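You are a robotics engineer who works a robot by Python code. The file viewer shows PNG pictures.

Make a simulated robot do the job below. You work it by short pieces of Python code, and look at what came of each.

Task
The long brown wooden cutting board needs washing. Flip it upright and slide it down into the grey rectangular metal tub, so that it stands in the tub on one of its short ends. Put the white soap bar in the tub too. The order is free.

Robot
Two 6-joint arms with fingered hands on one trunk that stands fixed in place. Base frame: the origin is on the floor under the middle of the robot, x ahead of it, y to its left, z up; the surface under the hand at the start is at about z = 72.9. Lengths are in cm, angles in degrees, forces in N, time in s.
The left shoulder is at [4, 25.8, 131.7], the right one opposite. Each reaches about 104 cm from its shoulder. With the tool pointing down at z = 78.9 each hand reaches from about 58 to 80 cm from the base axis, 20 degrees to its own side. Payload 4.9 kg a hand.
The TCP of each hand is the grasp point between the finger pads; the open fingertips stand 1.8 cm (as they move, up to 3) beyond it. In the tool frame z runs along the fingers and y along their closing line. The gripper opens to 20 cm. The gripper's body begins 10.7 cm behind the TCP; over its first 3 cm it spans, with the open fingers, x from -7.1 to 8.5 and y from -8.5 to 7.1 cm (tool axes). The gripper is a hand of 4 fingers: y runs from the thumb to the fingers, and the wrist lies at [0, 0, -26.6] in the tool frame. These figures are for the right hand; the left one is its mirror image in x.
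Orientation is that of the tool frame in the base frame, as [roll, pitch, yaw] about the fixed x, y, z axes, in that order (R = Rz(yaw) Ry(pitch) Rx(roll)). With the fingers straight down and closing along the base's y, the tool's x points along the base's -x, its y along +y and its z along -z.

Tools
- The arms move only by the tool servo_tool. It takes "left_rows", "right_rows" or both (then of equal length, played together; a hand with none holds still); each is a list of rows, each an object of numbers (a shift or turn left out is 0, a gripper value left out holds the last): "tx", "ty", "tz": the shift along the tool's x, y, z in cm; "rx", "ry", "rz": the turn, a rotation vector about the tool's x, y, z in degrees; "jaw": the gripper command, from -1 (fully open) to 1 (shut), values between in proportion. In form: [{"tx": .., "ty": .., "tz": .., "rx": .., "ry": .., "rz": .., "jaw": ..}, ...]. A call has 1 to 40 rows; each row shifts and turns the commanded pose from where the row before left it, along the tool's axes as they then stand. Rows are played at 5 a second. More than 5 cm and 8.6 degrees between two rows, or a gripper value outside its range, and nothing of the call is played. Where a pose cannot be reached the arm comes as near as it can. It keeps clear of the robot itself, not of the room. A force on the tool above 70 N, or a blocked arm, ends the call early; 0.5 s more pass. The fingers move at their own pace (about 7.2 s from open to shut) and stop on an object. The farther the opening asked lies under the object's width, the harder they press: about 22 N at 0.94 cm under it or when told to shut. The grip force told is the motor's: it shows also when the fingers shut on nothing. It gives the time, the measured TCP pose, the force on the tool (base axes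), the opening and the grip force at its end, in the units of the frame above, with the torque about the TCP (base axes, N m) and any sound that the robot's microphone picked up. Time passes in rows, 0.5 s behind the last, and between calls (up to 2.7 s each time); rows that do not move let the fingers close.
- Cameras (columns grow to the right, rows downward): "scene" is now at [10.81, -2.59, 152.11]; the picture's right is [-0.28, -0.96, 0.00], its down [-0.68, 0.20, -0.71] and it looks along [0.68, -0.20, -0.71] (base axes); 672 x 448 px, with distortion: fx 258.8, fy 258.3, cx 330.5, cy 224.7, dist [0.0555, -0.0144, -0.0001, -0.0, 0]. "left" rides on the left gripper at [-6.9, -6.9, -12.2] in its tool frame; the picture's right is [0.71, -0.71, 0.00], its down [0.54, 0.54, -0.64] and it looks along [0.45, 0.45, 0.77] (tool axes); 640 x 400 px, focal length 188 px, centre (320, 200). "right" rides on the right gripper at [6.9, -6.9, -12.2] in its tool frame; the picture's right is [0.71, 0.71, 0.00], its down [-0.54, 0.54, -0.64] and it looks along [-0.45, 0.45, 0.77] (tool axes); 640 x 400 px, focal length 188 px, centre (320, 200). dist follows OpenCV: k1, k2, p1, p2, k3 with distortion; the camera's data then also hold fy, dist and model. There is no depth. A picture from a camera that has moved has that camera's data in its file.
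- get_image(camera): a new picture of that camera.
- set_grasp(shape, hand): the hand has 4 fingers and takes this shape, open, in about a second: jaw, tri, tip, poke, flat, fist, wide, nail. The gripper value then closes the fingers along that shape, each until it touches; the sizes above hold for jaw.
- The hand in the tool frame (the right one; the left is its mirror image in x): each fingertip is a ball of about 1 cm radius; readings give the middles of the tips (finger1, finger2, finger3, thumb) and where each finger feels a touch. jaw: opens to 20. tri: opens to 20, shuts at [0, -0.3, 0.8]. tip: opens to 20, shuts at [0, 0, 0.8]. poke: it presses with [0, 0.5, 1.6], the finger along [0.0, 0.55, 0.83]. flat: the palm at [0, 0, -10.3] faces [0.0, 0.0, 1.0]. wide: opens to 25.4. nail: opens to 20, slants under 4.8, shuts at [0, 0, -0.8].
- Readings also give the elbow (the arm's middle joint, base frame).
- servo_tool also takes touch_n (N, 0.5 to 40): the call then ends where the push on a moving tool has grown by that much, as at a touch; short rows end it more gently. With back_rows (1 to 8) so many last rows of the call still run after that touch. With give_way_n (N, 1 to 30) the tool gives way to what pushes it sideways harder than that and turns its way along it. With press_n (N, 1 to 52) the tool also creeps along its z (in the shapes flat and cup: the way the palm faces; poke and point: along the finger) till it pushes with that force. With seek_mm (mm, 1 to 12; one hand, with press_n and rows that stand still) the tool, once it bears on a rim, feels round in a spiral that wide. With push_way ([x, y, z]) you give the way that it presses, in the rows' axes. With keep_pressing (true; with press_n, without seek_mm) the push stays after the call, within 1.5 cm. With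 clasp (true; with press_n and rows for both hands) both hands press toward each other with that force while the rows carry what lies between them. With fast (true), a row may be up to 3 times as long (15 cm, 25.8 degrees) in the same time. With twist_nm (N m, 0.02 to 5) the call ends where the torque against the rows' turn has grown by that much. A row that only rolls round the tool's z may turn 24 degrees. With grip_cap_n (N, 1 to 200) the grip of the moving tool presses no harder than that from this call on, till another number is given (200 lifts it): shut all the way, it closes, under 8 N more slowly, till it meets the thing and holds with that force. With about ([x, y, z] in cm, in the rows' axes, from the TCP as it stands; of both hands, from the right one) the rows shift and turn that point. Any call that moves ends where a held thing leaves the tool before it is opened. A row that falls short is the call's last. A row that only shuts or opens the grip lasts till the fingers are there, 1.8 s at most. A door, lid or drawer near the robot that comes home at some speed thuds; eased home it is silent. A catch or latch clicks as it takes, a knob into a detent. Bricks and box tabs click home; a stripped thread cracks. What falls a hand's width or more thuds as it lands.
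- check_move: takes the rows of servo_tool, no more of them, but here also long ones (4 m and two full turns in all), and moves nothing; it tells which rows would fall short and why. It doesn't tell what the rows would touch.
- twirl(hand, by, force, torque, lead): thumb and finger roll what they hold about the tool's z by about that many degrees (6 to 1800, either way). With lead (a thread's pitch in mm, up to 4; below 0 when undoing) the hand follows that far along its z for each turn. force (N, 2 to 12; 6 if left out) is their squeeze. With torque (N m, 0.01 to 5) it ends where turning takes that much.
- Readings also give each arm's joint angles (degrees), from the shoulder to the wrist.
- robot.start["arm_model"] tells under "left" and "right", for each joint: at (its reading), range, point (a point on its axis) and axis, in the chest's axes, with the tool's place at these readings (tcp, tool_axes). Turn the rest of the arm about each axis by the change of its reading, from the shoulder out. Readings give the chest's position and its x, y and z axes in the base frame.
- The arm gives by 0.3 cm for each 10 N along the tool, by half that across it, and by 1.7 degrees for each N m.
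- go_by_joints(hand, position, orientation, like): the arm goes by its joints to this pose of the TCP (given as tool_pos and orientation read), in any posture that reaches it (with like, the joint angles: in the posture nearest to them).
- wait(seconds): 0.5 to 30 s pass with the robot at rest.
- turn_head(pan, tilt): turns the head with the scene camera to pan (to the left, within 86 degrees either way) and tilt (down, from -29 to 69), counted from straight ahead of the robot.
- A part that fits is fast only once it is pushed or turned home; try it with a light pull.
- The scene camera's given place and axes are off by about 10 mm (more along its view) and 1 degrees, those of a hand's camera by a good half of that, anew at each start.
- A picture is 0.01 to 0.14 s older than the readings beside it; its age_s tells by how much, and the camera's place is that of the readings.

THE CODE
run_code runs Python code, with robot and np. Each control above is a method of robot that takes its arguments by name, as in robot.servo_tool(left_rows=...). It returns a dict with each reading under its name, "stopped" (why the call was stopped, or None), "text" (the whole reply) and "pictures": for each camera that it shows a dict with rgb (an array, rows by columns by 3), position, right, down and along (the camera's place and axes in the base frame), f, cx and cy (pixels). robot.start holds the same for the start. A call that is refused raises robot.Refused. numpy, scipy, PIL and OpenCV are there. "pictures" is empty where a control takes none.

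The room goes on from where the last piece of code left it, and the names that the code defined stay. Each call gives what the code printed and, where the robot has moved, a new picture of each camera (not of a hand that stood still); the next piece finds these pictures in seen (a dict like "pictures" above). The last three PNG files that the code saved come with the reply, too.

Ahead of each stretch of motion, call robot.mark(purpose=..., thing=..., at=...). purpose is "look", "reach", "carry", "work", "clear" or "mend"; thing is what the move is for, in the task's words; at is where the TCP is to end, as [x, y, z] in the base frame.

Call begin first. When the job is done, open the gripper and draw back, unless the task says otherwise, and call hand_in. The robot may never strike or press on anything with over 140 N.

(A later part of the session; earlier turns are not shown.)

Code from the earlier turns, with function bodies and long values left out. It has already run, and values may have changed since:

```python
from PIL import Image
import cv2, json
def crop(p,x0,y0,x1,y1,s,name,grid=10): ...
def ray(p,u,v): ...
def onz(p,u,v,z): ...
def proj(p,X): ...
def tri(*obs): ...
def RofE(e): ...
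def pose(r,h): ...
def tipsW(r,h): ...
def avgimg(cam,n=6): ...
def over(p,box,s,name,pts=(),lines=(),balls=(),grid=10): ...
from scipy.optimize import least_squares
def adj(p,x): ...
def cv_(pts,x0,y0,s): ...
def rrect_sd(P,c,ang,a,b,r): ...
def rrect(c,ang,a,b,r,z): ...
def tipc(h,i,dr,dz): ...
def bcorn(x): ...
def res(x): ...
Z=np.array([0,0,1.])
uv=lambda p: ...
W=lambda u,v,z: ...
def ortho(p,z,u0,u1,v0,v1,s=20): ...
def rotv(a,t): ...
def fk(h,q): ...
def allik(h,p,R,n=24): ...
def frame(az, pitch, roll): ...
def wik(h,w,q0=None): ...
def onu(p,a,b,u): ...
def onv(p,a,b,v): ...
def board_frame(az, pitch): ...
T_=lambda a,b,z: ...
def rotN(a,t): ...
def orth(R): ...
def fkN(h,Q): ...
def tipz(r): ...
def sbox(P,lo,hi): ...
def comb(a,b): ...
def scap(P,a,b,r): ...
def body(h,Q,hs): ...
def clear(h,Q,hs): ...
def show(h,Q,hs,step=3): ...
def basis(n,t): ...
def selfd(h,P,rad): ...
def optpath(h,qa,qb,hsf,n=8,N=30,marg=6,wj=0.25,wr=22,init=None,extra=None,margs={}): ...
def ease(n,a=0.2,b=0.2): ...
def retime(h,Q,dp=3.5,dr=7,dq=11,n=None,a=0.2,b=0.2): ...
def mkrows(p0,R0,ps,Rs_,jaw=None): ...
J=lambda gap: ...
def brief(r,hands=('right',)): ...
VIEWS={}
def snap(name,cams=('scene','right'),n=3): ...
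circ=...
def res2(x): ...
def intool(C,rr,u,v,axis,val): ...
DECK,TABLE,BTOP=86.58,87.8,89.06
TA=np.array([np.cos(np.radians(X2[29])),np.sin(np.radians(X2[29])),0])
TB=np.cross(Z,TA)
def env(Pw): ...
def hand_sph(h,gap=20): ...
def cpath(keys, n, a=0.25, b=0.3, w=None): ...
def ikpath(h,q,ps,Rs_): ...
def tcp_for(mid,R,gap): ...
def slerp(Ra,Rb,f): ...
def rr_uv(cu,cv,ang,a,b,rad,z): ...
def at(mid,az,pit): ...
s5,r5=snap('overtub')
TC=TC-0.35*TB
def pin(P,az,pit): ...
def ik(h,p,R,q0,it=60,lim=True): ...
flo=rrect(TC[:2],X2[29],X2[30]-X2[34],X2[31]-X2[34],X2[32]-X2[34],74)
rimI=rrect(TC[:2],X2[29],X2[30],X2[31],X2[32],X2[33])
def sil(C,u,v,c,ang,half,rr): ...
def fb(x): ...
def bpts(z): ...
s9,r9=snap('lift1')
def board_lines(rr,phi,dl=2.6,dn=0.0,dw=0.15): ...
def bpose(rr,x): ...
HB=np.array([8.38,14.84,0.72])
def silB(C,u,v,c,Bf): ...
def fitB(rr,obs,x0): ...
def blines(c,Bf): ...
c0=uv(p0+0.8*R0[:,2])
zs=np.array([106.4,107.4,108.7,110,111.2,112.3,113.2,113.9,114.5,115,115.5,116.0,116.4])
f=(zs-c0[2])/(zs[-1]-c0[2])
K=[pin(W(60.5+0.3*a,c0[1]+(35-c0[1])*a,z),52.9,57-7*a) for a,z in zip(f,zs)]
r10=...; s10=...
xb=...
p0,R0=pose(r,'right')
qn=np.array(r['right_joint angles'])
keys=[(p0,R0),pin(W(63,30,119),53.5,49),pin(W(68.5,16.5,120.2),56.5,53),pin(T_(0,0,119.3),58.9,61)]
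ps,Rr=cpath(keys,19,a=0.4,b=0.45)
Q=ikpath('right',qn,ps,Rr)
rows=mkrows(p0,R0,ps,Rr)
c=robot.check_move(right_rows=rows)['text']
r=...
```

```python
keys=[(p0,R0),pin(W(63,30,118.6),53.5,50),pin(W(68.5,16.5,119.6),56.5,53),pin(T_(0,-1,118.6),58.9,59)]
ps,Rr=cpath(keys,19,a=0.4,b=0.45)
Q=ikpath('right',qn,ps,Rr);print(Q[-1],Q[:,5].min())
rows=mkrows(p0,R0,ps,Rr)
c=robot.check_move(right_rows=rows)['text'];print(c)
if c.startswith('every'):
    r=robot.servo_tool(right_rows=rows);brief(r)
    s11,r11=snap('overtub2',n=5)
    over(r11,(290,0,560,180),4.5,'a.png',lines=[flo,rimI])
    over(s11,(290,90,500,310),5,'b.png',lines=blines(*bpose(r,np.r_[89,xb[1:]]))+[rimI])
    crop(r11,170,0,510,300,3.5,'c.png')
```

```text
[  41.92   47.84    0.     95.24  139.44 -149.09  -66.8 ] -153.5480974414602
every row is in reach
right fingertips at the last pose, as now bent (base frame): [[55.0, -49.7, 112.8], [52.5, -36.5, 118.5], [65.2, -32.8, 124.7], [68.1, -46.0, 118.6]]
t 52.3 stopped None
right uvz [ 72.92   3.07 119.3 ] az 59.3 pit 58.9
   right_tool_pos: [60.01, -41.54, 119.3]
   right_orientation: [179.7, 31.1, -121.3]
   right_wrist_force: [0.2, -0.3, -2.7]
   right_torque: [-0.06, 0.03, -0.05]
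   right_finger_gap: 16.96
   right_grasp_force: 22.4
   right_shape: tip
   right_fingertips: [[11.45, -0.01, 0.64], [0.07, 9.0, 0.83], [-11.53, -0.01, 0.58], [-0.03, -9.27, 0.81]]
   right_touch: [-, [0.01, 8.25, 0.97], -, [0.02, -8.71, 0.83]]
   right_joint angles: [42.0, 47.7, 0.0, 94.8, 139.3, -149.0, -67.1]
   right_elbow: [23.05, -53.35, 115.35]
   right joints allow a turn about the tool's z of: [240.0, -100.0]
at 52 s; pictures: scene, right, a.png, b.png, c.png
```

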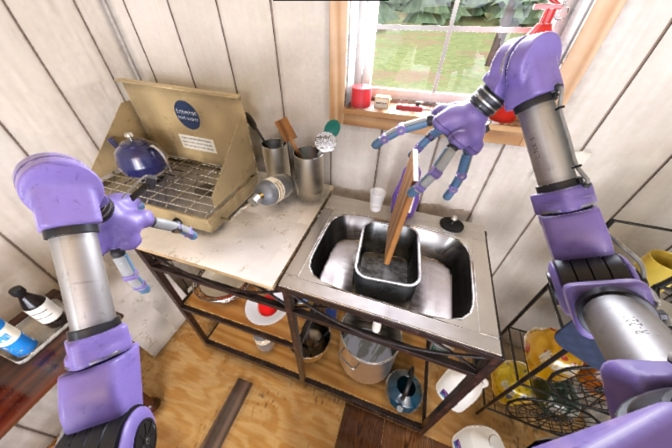

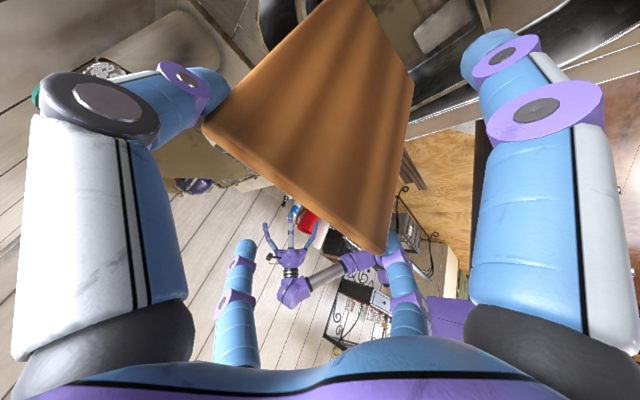

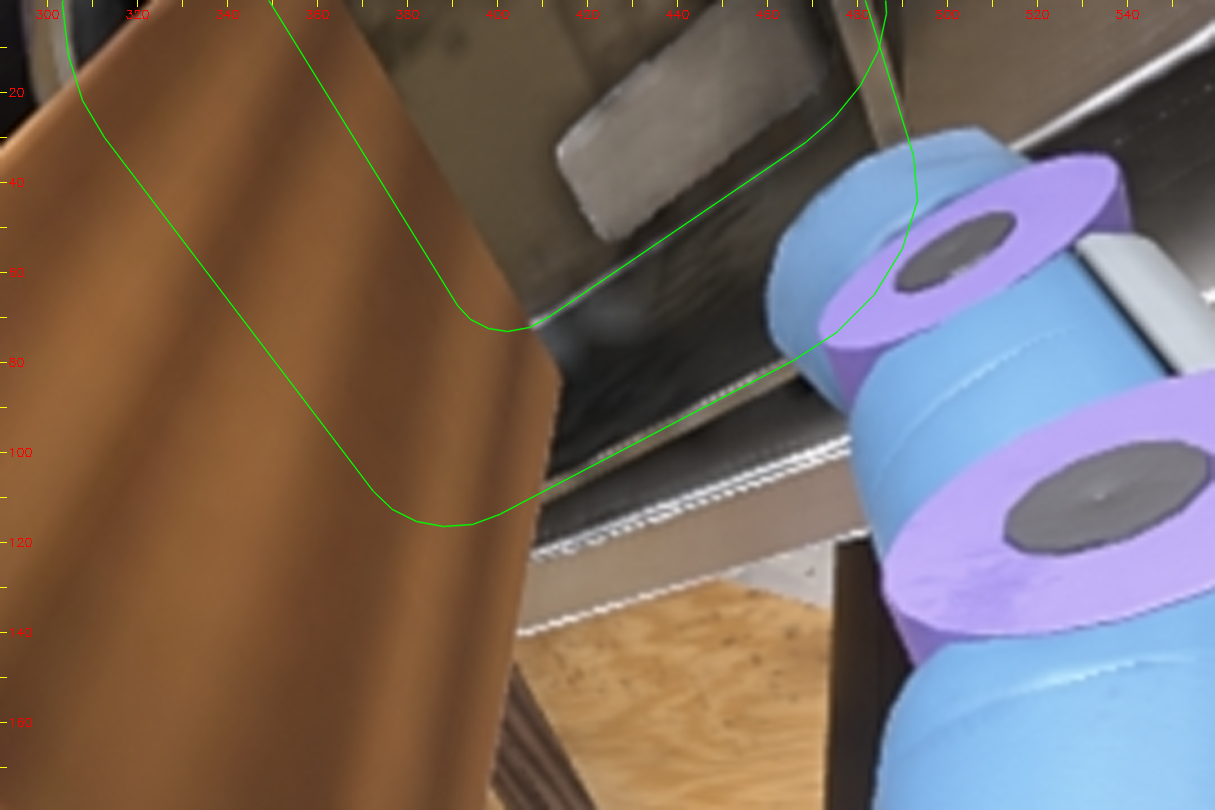

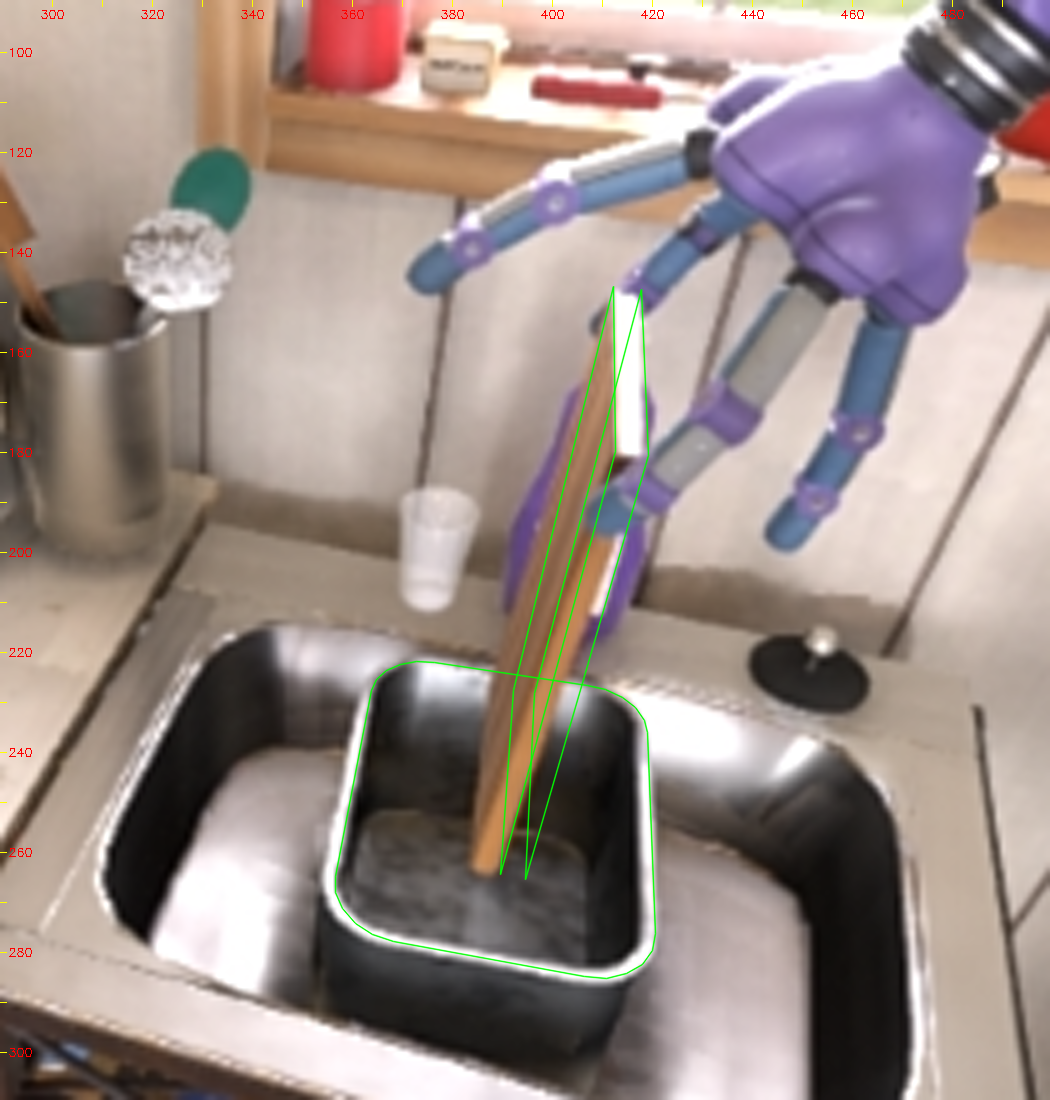

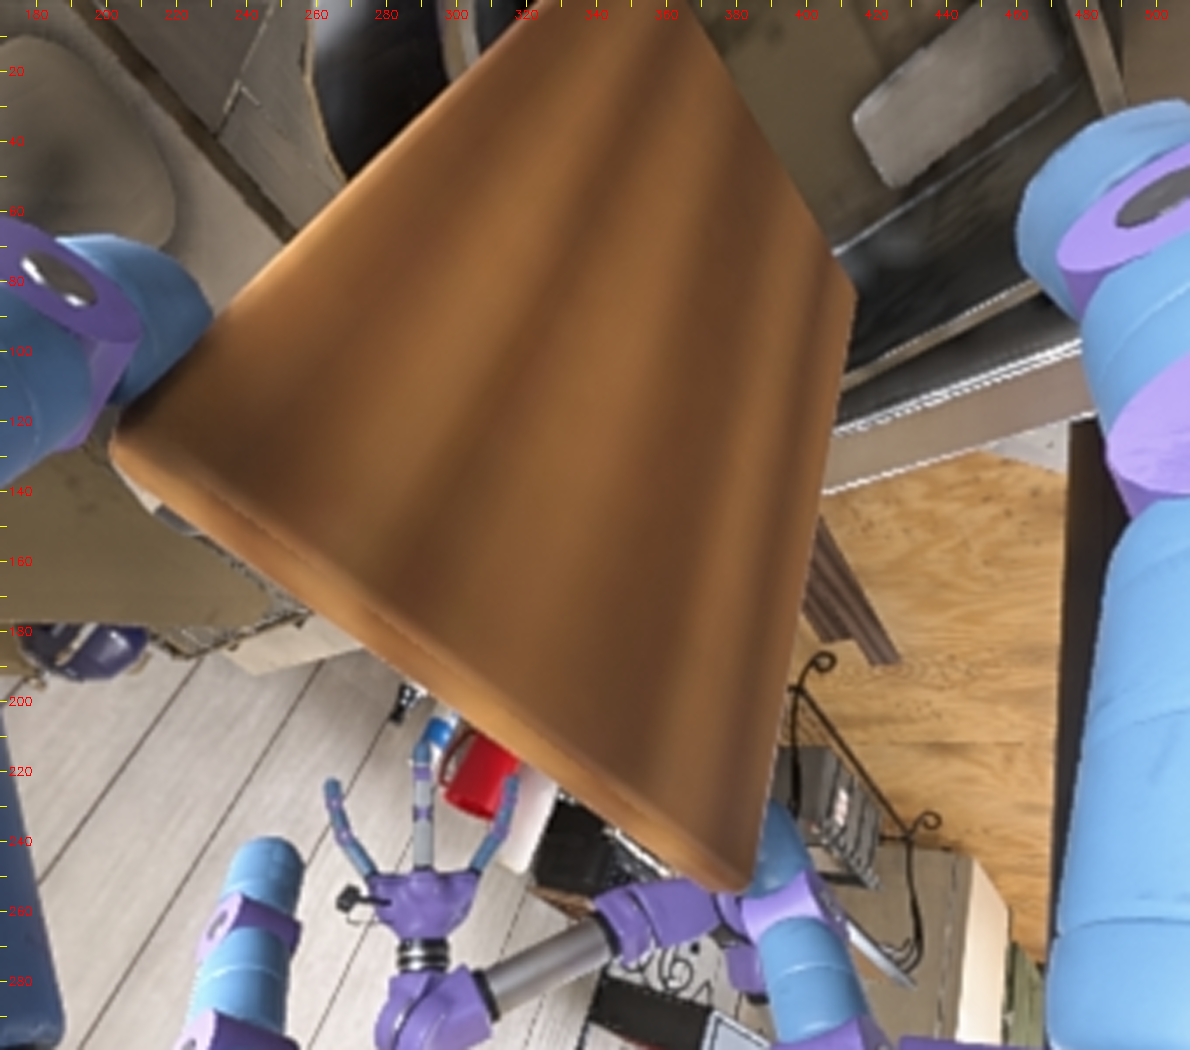

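```python
tb=lambda p:np.array([(p-TC)@TA,(p-TC)@TB,p[2]])
print('soap',[tb(onz(r11,a,b,75.6)) for a,b in cv_([(553,145),(605,245),(825,85),(730,0)],290,0,4.5)])
print('rims',[tb(onz(r11,a,b,89.4)) for a,b in cv_([(45,30),(850,20),(885,120),(660,425),(560,487)],290,0,4.5)])
print('rims r5',[tb(onz(r5,a,b,89.4)) for a,b in cv_([(328,150),(298,150),(1062,130),(1093,130),(395,480),(380,480),(985,480),(1002,480)],100,20,3)])
xb=fitB(r,[(r11,cv_([(260,265),(400,130),(545,10),(740,100),(845,272),(846,380),(812,570),(772,795),(650,848),(450,708),(215,540),(108,455)],170,0,3.5),0.08),(s11,cv_([(474,868),(497,868),(490,700),(560,660)],290,90,5),0.3)],np.r_[85,xb[1:]])
c,Bf=bpose(r,xb);print('foot',[tb(c+Bf@(HB*[a,1,0])) for a in (-1,1)],'pinch',tb(pose(r,'right')[0]+0.8*pose(r,'right')[1][:,2]))
def pinch_for(bf,zf,phi,pit,a=0.3):
    Bf=board_frame(58.9,phi);P=T_(a,bf,zf)-Bf@[xb[3],29.68-xb[1],xb[2]]
    return pin(P,58.9,pit)
p0,R0=pose(r,'right');qn=np.array(r['right_joint angles'])
keys=[(p0,R0),pinch_for(4.3,85,87,61.5),pinch_for(5.9,76,90,66)]
ps,Rr=cpath(keys,13,a=0.35,b=0.45)
Q=ikpath('right',qn,ps,Rr);show('right',Q,hand_sph('right',20),2)
kk=[pinch_for(5.9,74,90,66),pinch_for(5.9,74,99,73)]
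print(ikpath('right',Q[-1],[k[0] for k in kk],[k[1] for k in kk]))
print(robot.check_move(right_rows=mkrows(p0,R0,list(ps)+[k[0] for k in kk],list(Rr)+[k[1] for k in kk]))['text'])
```

```text
soap [array([-5.19,  1.64, 75.6 ]), array([-10.18,   1.61,  75.6 ]), array([-10.08,  -6.75,  75.6 ]), array([-5.31, -5.13, 75.6 ])]
rims [array([12.09,  8.91, 89.4 ]), array([-4.51, -9.19, 89.4 ]), array([-7.38, -9.24, 89.4 ]), array([-12.6 ,  -1.27,  89.4 ]), array([-12.99,   2.83,  89.4 ])]
rims r5 [array([ 9.43,  9.09, 89.4 ]), array([ 9.42,  9.84, 89.4 ]), array([ 9.86, -8.92, 89.4 ]), array([ 9.86, -9.67, 89.4 ]), array([ 0.71,  9.28, 89.4 ]), array([ 0.71,  9.76, 89.4 ]), array([ 0.82, -9.43, 89.4 ]), array([ 0.82, -9.97, 89.4 ])]
phi,dl,dn,dw,roll,yaw [85.61  2.48 -0.4   0.2  -0.81  0.6 ] res [ 0.3  1.4 -1.  -0.3  0.5  0.2  0.1  0.1 -0.7  0.4  0.7 -0.4  0.3 -0.6
 -0.6 -2.3 -0.4 -0.7  0.7 -0.4  0.4]
foot [array([-8.37,  0.63, 91.58]), array([ 8.39,  0.87, 91.34])] pinch [  0.21  -0.93 118.61]
0 [  42.   47.    0.   95.  139. -150.  -66.] [ 72.9   3.4 118.9] az 59 pit 59 rack 9.6
2 [  41.   44.    0.   95.  135. -150.  -67.] [ 72.7   4.8 117. ] az 59 pit 60 rack 10.0
4 [  39.   40.    0.   96.  130. -149.  -68.] [ 72.4   6.7 114.1] az 59 pit 61 bottle 10.0
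6 [  37.   37.    0.   96.  124. -149.  -70.] [ 72.3   8.1 110.9] az 59 pit 62 bottle 10.2
8 [  36.   33.    0.   95.  118. -148.  -73.] [ 72.1   9.3 107.7] az 59 pit 64 bottle 10.4
10 [  34.   31.    0.   95.  113. -147.  -76.] [ 72.1  10.1 105.1] az 59 pit 65 bottle 9.8
12 [  34.   30.    0.   94.  111. -146.  -77.] [ 72.   10.3 103.9] az 59 pit 66 bottle 9.7
[[  31.65   29.45    0.     93.83  107.27 -141.91  -81.29]
 [  37.6    17.54    0.     89.5   104.99 -160.65  -69.1 ]]
every row is in reach
right fingertips at the last pose, as now bent (base frame): [[60.4, -40.8, 97.6], [58.3, -26.7, 100.6], [71.6, -21.9, 104.3], [74.0, -36.1, 100.8]]
at 52 s; pictures: scene
```

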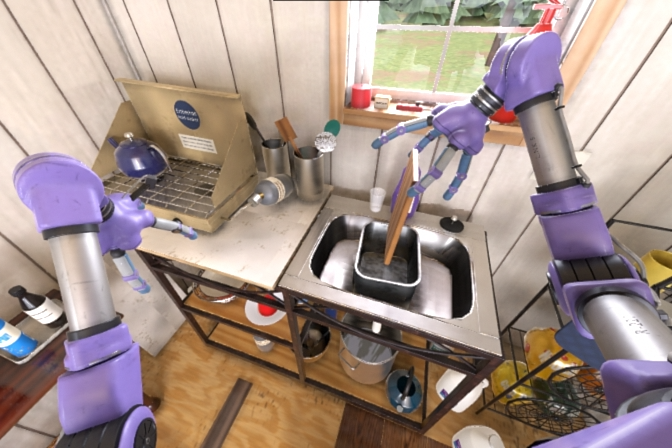

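```python
robot.mark(purpose='carry',thing='long brown wooden cutting board',at=[float(x) for x in kk[1][0]])
r=robot.servo_tool(right_rows=mkrows(p0,R0,ps,Rr));brief(r)
if r['stopped'] is None and r['right_wrist_force'][2]<-1.5:
    ps,Rr=cpath([pose(r,'right'),pinch_for(5.9,73.3,90,66)],9,a=0,b=0.5)
    r=robot.servo_tool(right_rows=mkrows(*pose(r,'right'),ps,Rr),touch_n=3);brief(r)
s12,r12=snap('down',n=5)
print('pinch',tb(pose(r,'right')[0]+0.8*pose(r,'right')[1][:,2]))
over(r12,(170,0,560,300),3,'a.png',lines=[flo,rimI]+blines(*bpose(r,np.r_[90,xb[1:]])))
over(s12,(310,130,480,310),6,'b.png',lines=blines(*bpose(r,np.r_[90,xb[1:]]))+[rimI])
```

```text
t 55.4 stopped None
right uvz [ 72.12  10.42 103.79] az 58.5 pit 65.9
   right_tool_pos: [63.81, -35.19, 103.79]
   right_orientation: [-179.7, 24.1, -120.8]
   right_wrist_force: [0.1, 0.1, -3.6]
   right_torque: [-0.01, -0.01, -0.01]
   right_finger_gap: 16.96
   right_grasp_force: 21.8
   right_shape: tip
   right_fingertips: [[11.45, -0.01, 0.64], [0.07, 9.0, 0.83], [-11.53, -0.01, 0.58], [-0.03, -9.27, 0.81]]
   right_touch: [-, [-0.01, 8.34, 0.93], -, [0.0, -8.71, 0.84]]
   right_joint angles: [33.4, 29.6, 0.0, 94.2, 110.5, -145.4, -77.9]
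   right_elbow: [24.77, -44.42, 106.28]
   right joints allow a turn about the tool's z of: [250.0, -90.0]
t 57.8 stopped stopped in row 9 (right hand): the force on the tool changed by as much as was asked; the commanded pose now lies on the row's line, as far along as the tool got
right uvz [ 72.05  10.22 101.69] az 58.5 pit 66.0
   right_tool_pos: [63.63, -35.31, 101.69]
   right_orientation: [-179.8, 24.0, -121.0]
   right_wrist_force: [0.9, -0.5, -1.9]
   right_torque: [0.04, 0.12, 0.01]
   right_finger_gap: 16.96
   right_grasp_force: 21.7
   right_shape: tip
   right_fingertips: [[11.45, -0.01, 0.64], [0.07, 9.0, 0.83], [-11.53, -0.01, 0.58], [-0.03, -9.27, 0.81]]
   right_touch: [-, [-0.07, 8.27, 0.95], -, [0.01, -8.68, 0.8]]
   right_joint angles: [31.1, 29.8, 0.0, 93.9, 106.7, -140.8, -82.4]
   right_elbow: [23.77, -44.62, 105.63]
   right joints allow a turn about the tool's z of: [250.0, -90.0]
   stopped in row 9 (right hand): the force on the tool changed by as much as was asked; the commanded pose now lies on the row's line, as far along as the tool got
pinch [  0.09   6.19 100.96]
at 58 s; pictures: scene, right, a.png, b.png
```

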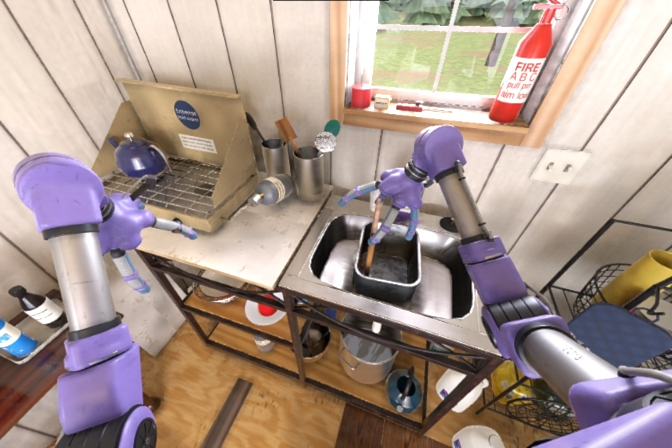

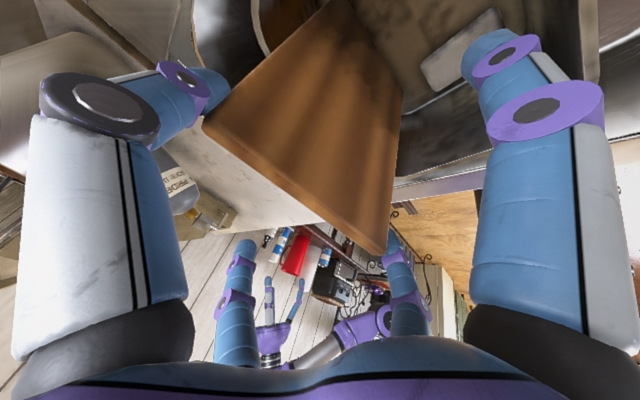

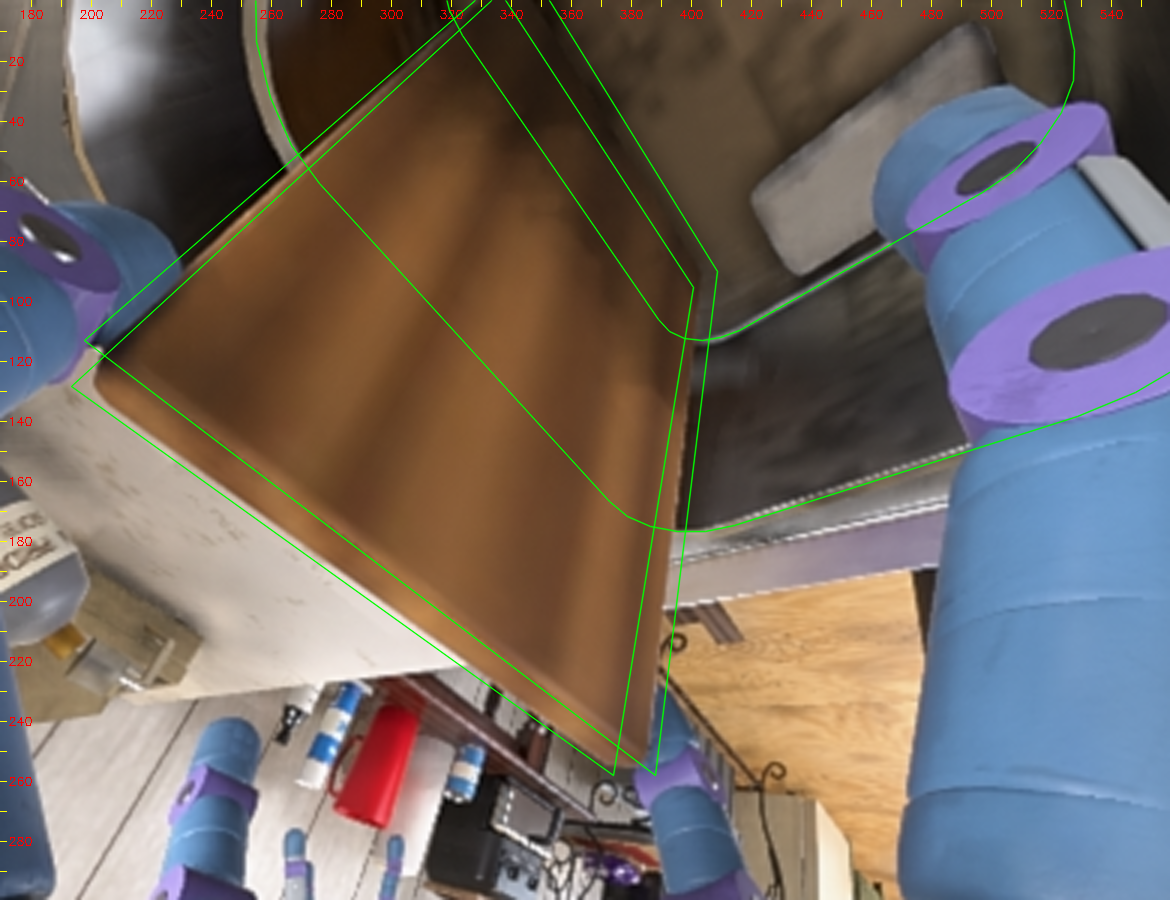

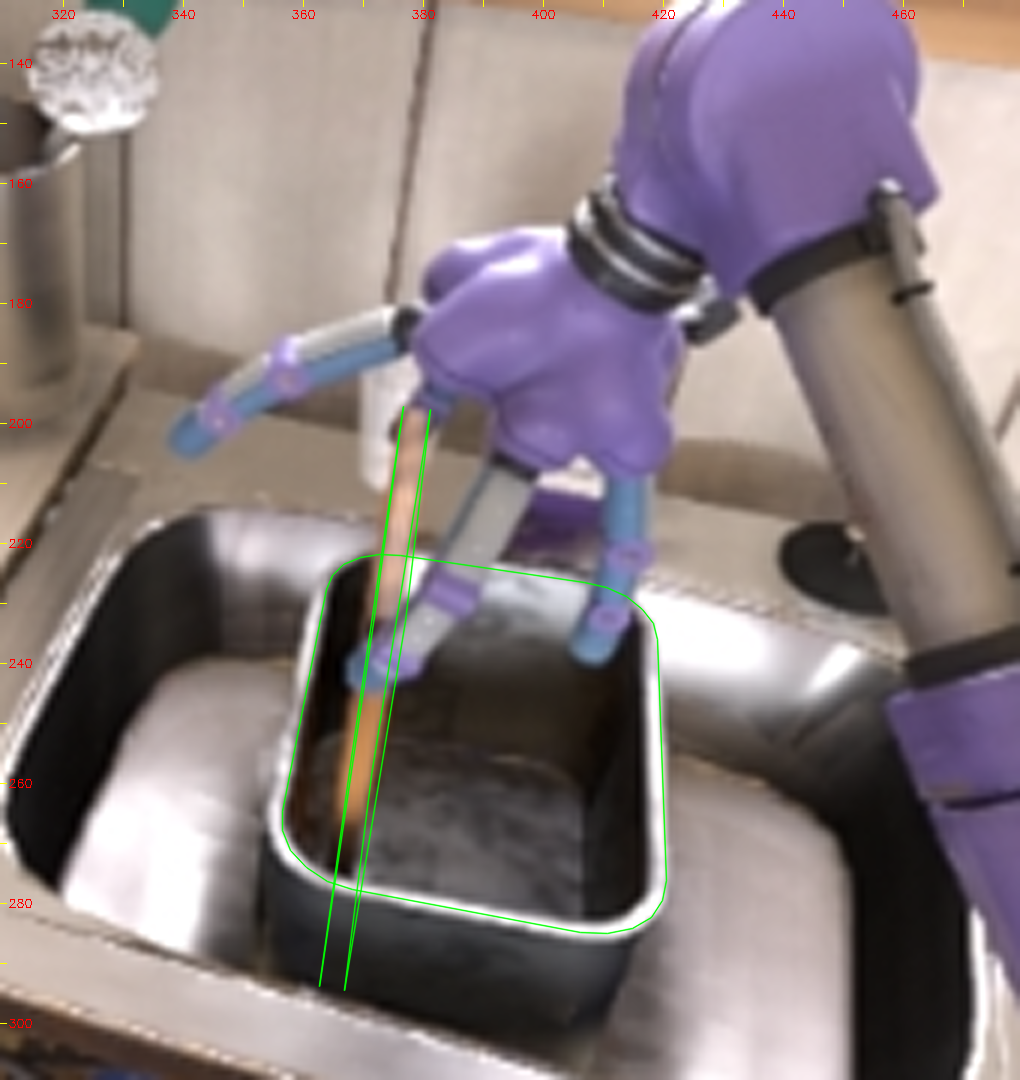

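```python
im=VIEWS['down']['right']['rgb'].astype(float)
g=dict(r12);g['rgb']=(255*(np.clip(im/140,0,1))**0.7).astype(np.uint8)
crop(g,300,0,440,130,8,'a.png',5)
xb=fitB(r,[(r12,cv_([(230,225),(310,157),(690,380),(674,520),(657,690),(560,723),(430,637),(200,483),(95,385)],170,0,3),0.08),(s12,cv_([(340,770),(366,780)],310,130,6),0.3)],np.r_[88,xb[1:]])
c,Bf=bpose(r,xb);print('foot',[tb(c+Bf@(HB*[a,1,0])) for a in (-1,1)],proj(r12,[c+Bf@(HB*[a,1,-1]) for a in (-1,1)]))
print('left rim',[tb(onz(r12,a,b,89.4)) for a,b in cv_([(272,85),(256,95),(297,148)],170,0,3)])
```

```text
phi,dl,dn,dw,roll,yaw [89.57  2.26 -0.08  0.04 -1.13 -0.99] res [ 1.1 -0.8  0.3 -0.3  0.1 -0.7  0.   0.5 -0.6 -0.  -0.9 -1.1 -0.1 -0.4
 -0.6 -0.7]
foot [array([-7.68,  6.16, 73.38]), array([ 9.07,  6.5 , 73.72])] [[404.07  87.41]
 [337.56 -14.65]]
left rim [array([11.18,  8.44, 89.4 ]), array([11.46,  9.09, 89.4 ]), array([ 9.78,  9.28, 89.4 ])]
at 58 s; pictures: a.png
```

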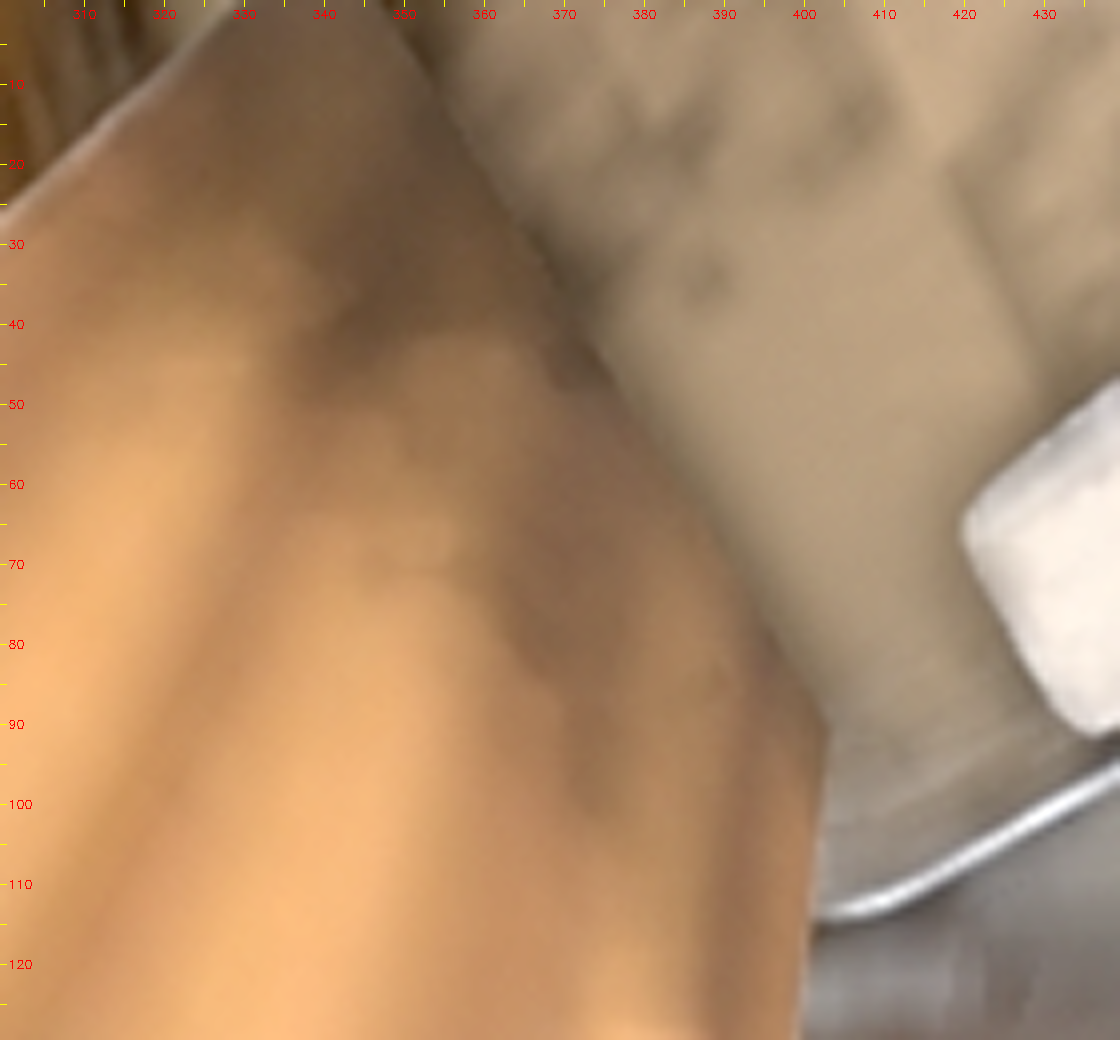

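```python
p0,R0=pose(r,'right')
k=pin(T_(0.1,9.95,100.7),58.9,72)
ps,Rr=cpath([(p0,R0),pin(T_(0.1,8.1,100.85),58.9,69),k],8,a=0.3,b=0.6)
r=robot.servo_tool(right_rows=mkrows(p0,R0,ps,Rr));brief(r)
print('pinch',tb(pose(r,'right')[0]+0.8*pose(r,'right')[1][:,2]))
s13,r13=snap('lean',n=5)
over(r13,(170,0,560,300),3,'a.png',lines=[flo,rimI]+blines(*bpose(r,np.r_[97.3,xb[1:]])))
crop(s13,310,130,480,310,6,'b.png')
```

```text
t 59.8 stopped None
right uvz [ 71.44  14.07 101.42] az 59.5 pit 72.0
   right_tool_pos: [65.47, -31.87, 101.42]
   right_orientation: [179.8, 18.0, -121.1]
   right_wrist_force: [0.1, -0.5, 0.5]
   right_torque: [0.0, 0.04, 0.03]
   right_finger_gap: 16.96
   right_grasp_force: 22.1
   right_shape: tip
   right_fingertips: [[11.45, -0.01, 0.64], [0.07, 9.0, 0.83], [-11.53, -0.01, 0.58], [-0.03, -9.27, 0.81]]
   right_touch: [-, [-0.02, 8.37, 0.91], -, [0.03, -8.74, 0.71]]
   right_joint angles: [36.4, 19.1, 0.0, 90.6, 105.2, -157.9, -70.9]
   right_elbow: [27.6, -38.16, 105.43]
   right joints allow a turn about the tool's z of: [240.0, -100.0]
pinch [ -0.11  10.01 100.66]
at 60 s; pictures: scene, right, a.png, b.png
```

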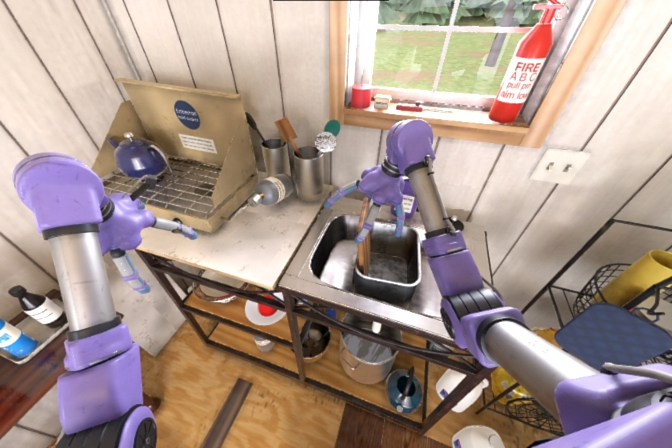

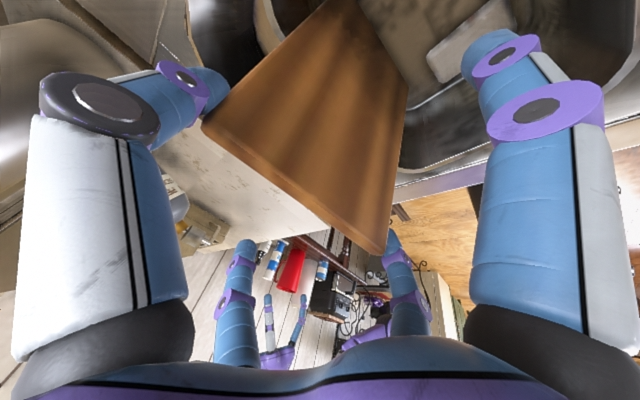

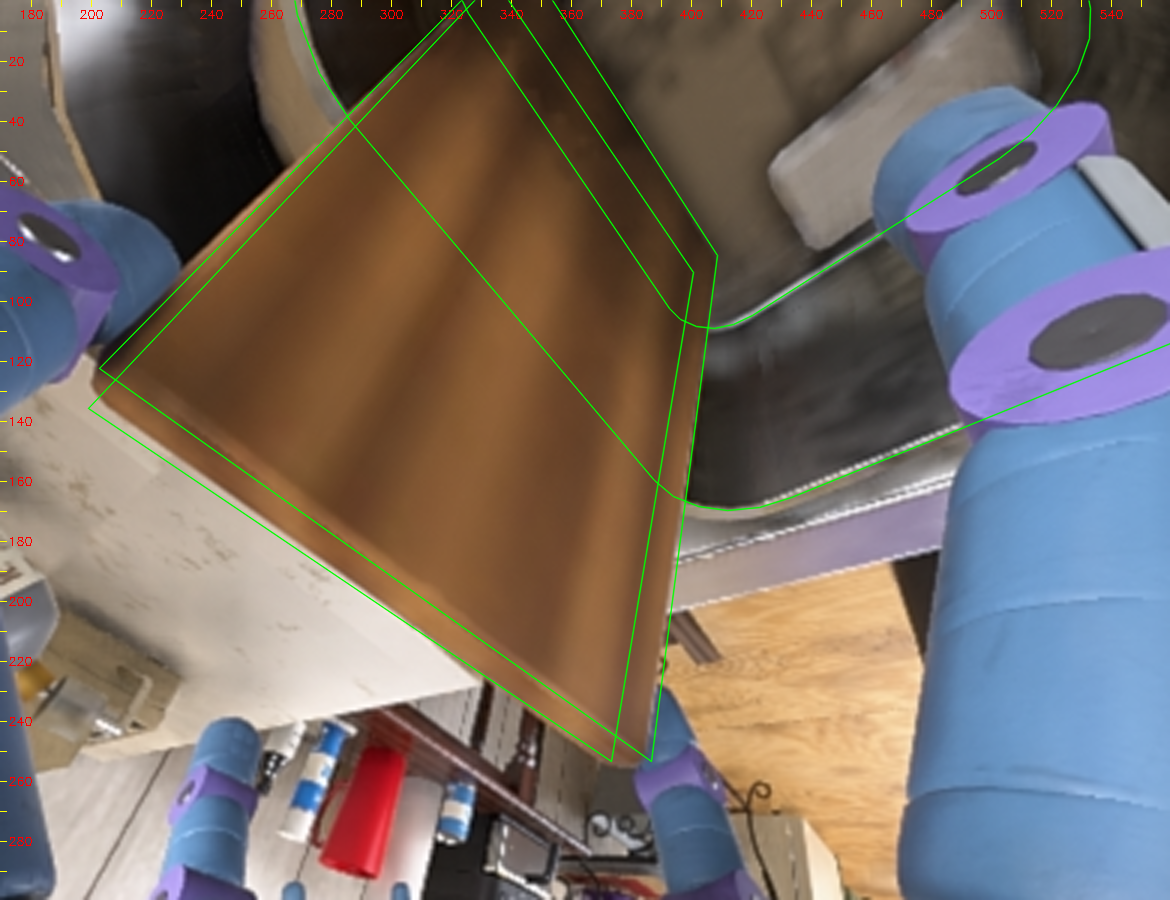

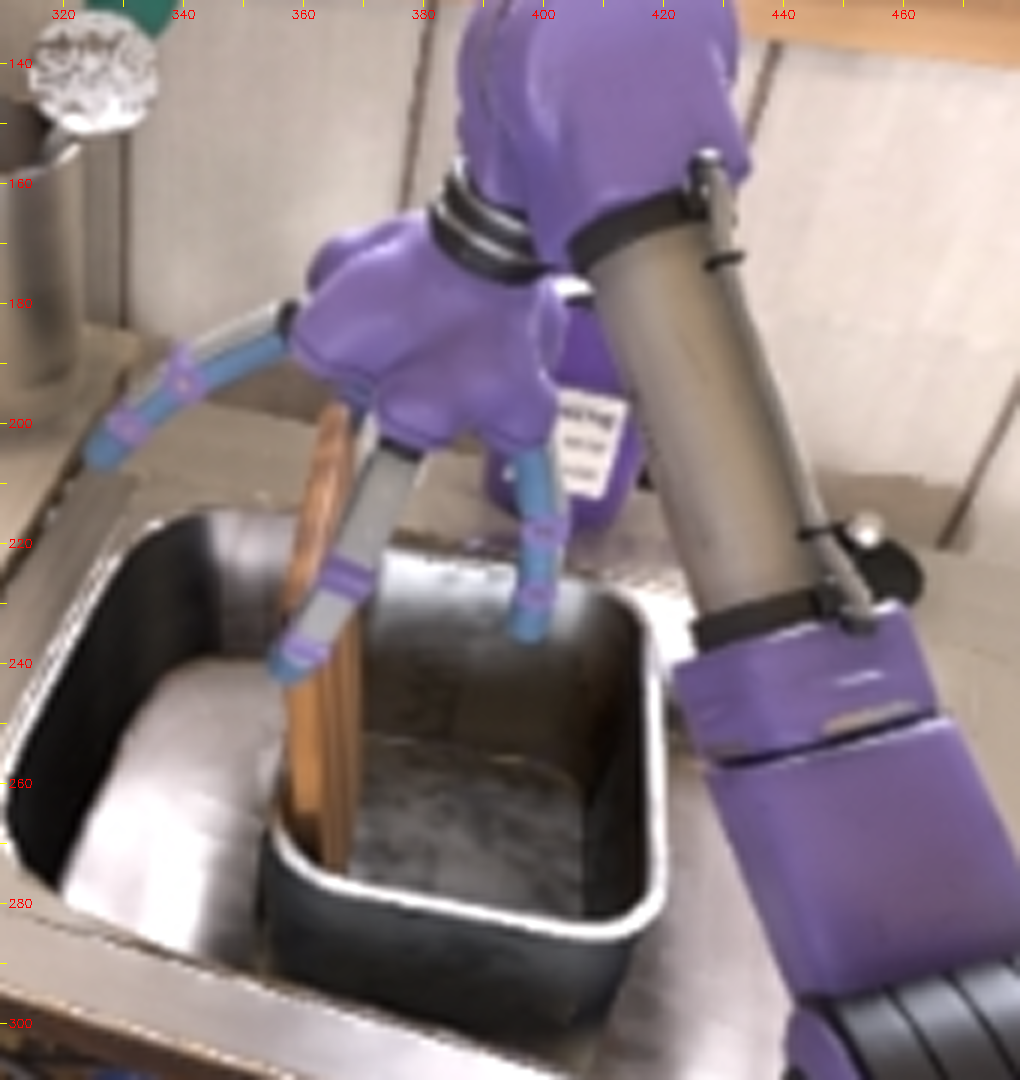

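```python
kend=pin(T_(-1,-3,114),58.9,62)
robot.mark(purpose='clear',thing='long brown wooden cutting board',at=[float(x) for x in kend[0]])
r=robot.servo_tool(right_rows=[{'jaw':-1}]);brief(r)
touching=any(t is not None for t in (r.get('right_touch') or []))
if not touching and r['right_finger_gap']>19.3:
    p0,R0=pose(r,'right')
    ps,Rr=cpath([(p0,R0),pin(T_(-0.1,6.5,105.5),58.9,68),kend],10,a=0.35,b=0.35)
    Q=ikpath('right',np.array(r['right_joint angles']),ps,Rr);print(Q[:,5].min(),clear('right',Q,hand_sph('right',20)))
    rows=mkrows(p0,R0,ps,Rr);c=robot.check_move(right_rows=rows)['text'];print(c)
    if c.startswith('every'):
        r=robot.servo_tool(right_rows=rows);brief(r)
s14,r14=snap('end',n=5)
over(s14,(280,110,500,320),5,'a.png',lines=[rimI,circ(95.9,13.7,DECK,2.05)])
crop(r14,220,0,560,240,3.5,'b.png')
```

```text
t 61.3 stopped None
right uvz [ 71.48  14.08 101.35] az 59.5 pit 72.0
   right_tool_pos: [65.5, -31.89, 101.35]
   right_orientation: [179.8, 18.0, -121.1]
   right_wrist_force: [-0.3, -0.6, 1.0]
   right_mean force: [0.2, 0.24, 0.49]
   right_torque: [0.0, -0.01, 0.0]
   right_finger_gap: 19.99
   right_grasp_force: 0.1
   right_shape: tip
   right_fingertips: [[14.39, 0.05, -1.07], [-0.02, 11.01, 0.8], [-14.56, 0.0, -1.34], [0.01, -10.89, 0.9]]
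   right_joint angles: [36.3, 19.1, 0.0, 90.6, 104.8, -157.5, -71.2]
   right_elbow: [27.57, -38.1, 105.3]
   right joints allow a turn about the tool's z of: [240.0, -100.0]
-158.60315123433554 {'rack': 6.0}
every row is in reach
right fingertips at the last pose, as now bent (base frame): [[51.1, -54.1, 109.0], [48.7, -36.7, 114.1], [64.3, -32.2, 122.8], [67.5, -48.0, 114.0]]
t 63.8 stopped None
right uvz [ 71.95   0.75 114.72] az 58.7 pit 62.4
   right_tool_pos: [57.84, -42.8, 114.72]
   right_orientation: [179.9, 27.6, -121.5]
   right_wrist_force: [-0.3, 0.4, -0.1]
   right_torque: [0.0, 0.0, 0.02]
   right_finger_gap: 19.94
   right_grasp_force: 0.0
   right_shape: tip
   right_fingertips: [[14.63, -0.01, -1.27], [-0.02, 11.01, 0.8], [-14.56, 0.0, -1.34], [0.01, -10.89, 0.9]]
   right_joint angles: [33.7, 52.8, 0.0, 98.7, 133.6, -139.4, -75.3]
   right_elbow: [19.02, -55.6, 114.53]
   right joints allow a turn about the tool's z of: [250.0, -90.0]
at 64 s; pictures: scene, right, a.png, b.png
```

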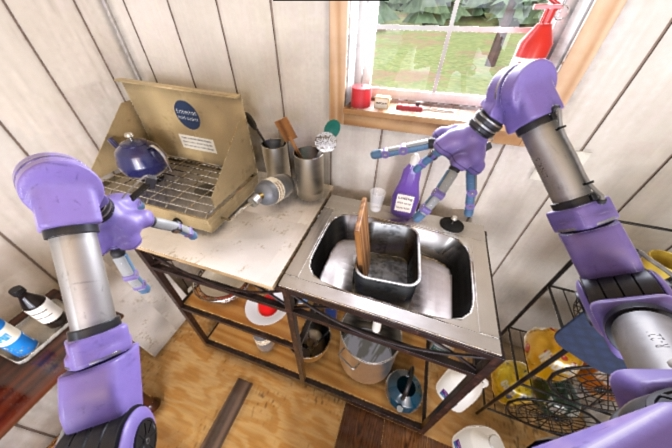

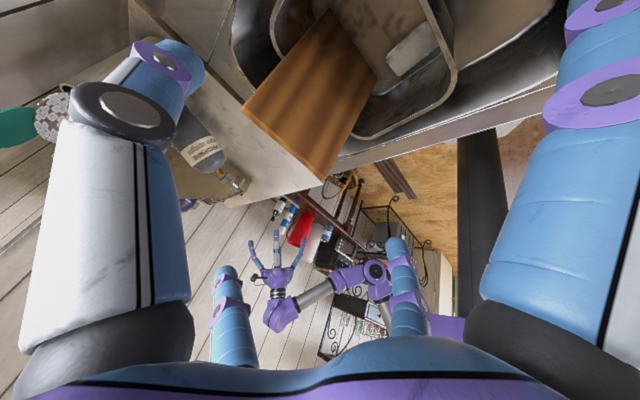

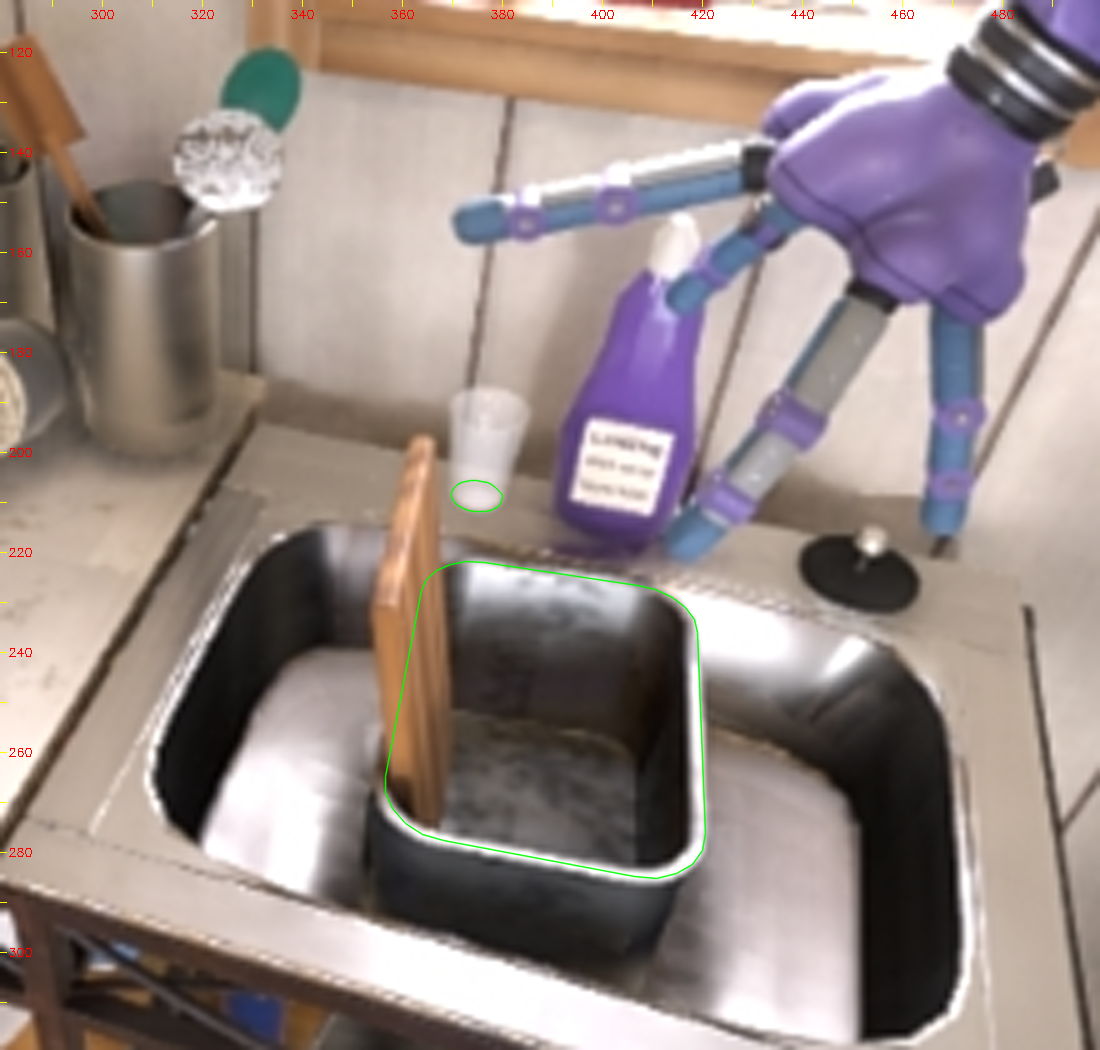

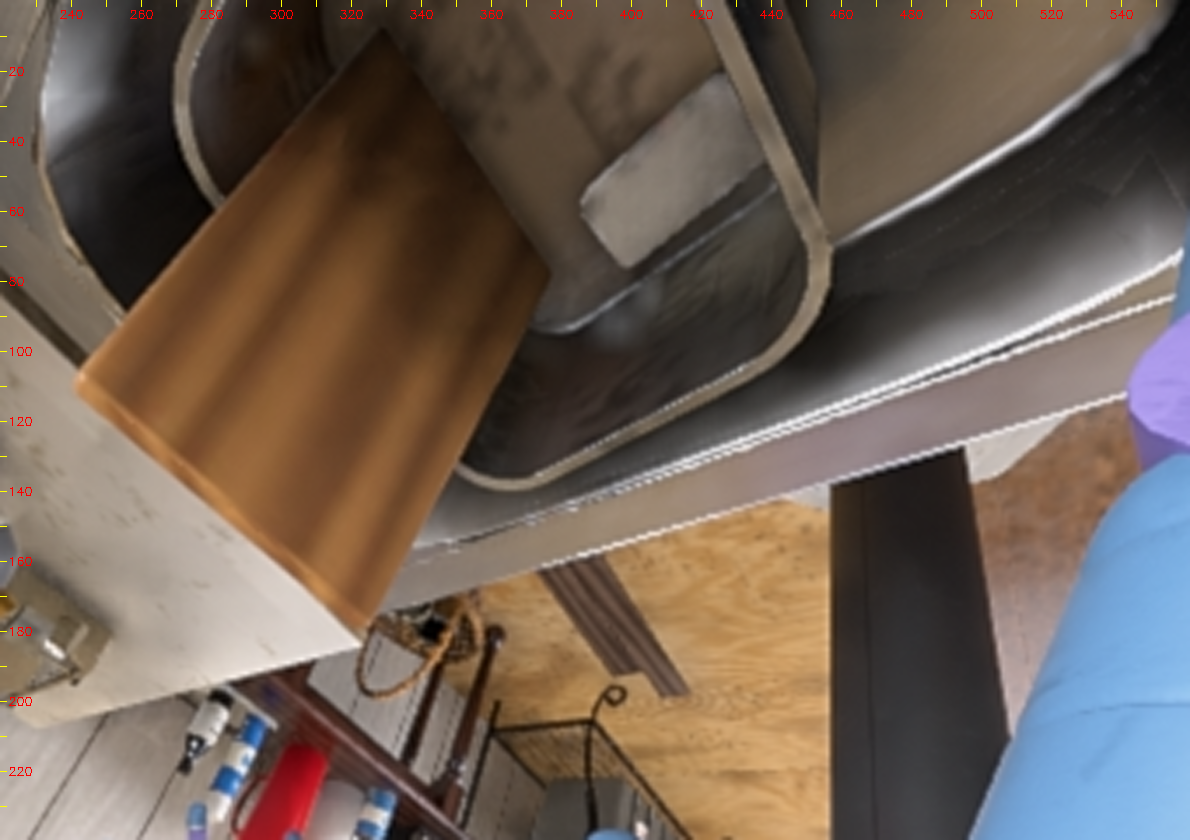

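```python
r=robot.wait(seconds=2)
s15,r15=snap('end2',n=5)
a=cv2.cvtColor(r14['rgb'][0:190,235:385],cv2.COLOR_RGB2GRAY).astype(np.float32);b=cv2.cvtColor(r15['rgb'][0:190,235:385],cv2.COLOR_RGB2GRAY).astype(np.float32)
print('diff mean/max',np.abs(a-b).mean(),np.abs(a-b).max(),[l for l in r['text'].split('\n') if 'heard' in l])
ft=[tb(onz(r15,u,v,73.8)) for u,v in cv_([(383,27),(551,270)],220,0,3.5)];tp=[tb(onz(r15,u,v,103.2)) for u,v in cv_([(82,372),(366,622)],220,0,3.5)]
print(ft,tp,'lean',np.degrees(np.arctan2(np.mean(tp,0)[1]-np.mean(ft,0)[1],29.4)))
```

```text
diff mean/max 1.4979298 60.0 []
[array([ 8.18,  5.69, 73.8 ]), array([-8.02,  5.62, 73.8 ])] [array([  8.29,   9.42, 103.2 ]), array([ -7.89,   9.74, 103.2 ])] lean 7.606520607573296
at 66 s; pictures: scene
```

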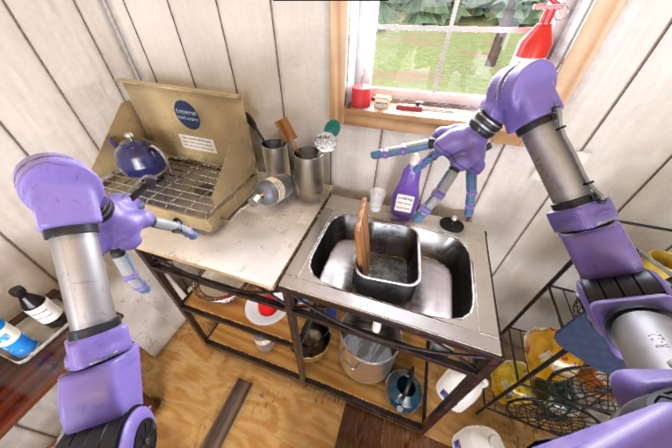

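```python
G=lambda p:cv2.cvtColor(p['rgb'],cv2.COLOR_RGB2GRAY).astype(np.float32)
d=np.abs(G(s14)-G(s15))[190:285,345:380];print(d.mean(),d.max())
print(r14['position']-r15['position'],np.degrees(np.linalg.norm(r14['along']-r15['along'])))
Image.fromarray(np.clip(np.abs(G(r14)-G(r15))*6,0,255).astype(np.uint8)).resize((1280,800)).save('a.png')
Image.fromarray(np.hstack([s14['rgb'][185:295,335:395],s15['rgb'][185:295,335:395]])).resize((960,880),Image.BICUBIC).save('b.png')
```

```text
0.72691727 11.0
[0.01 0.   0.  ] 0.027062963527771877
at 66 s; pictures: a.png, b.png
```

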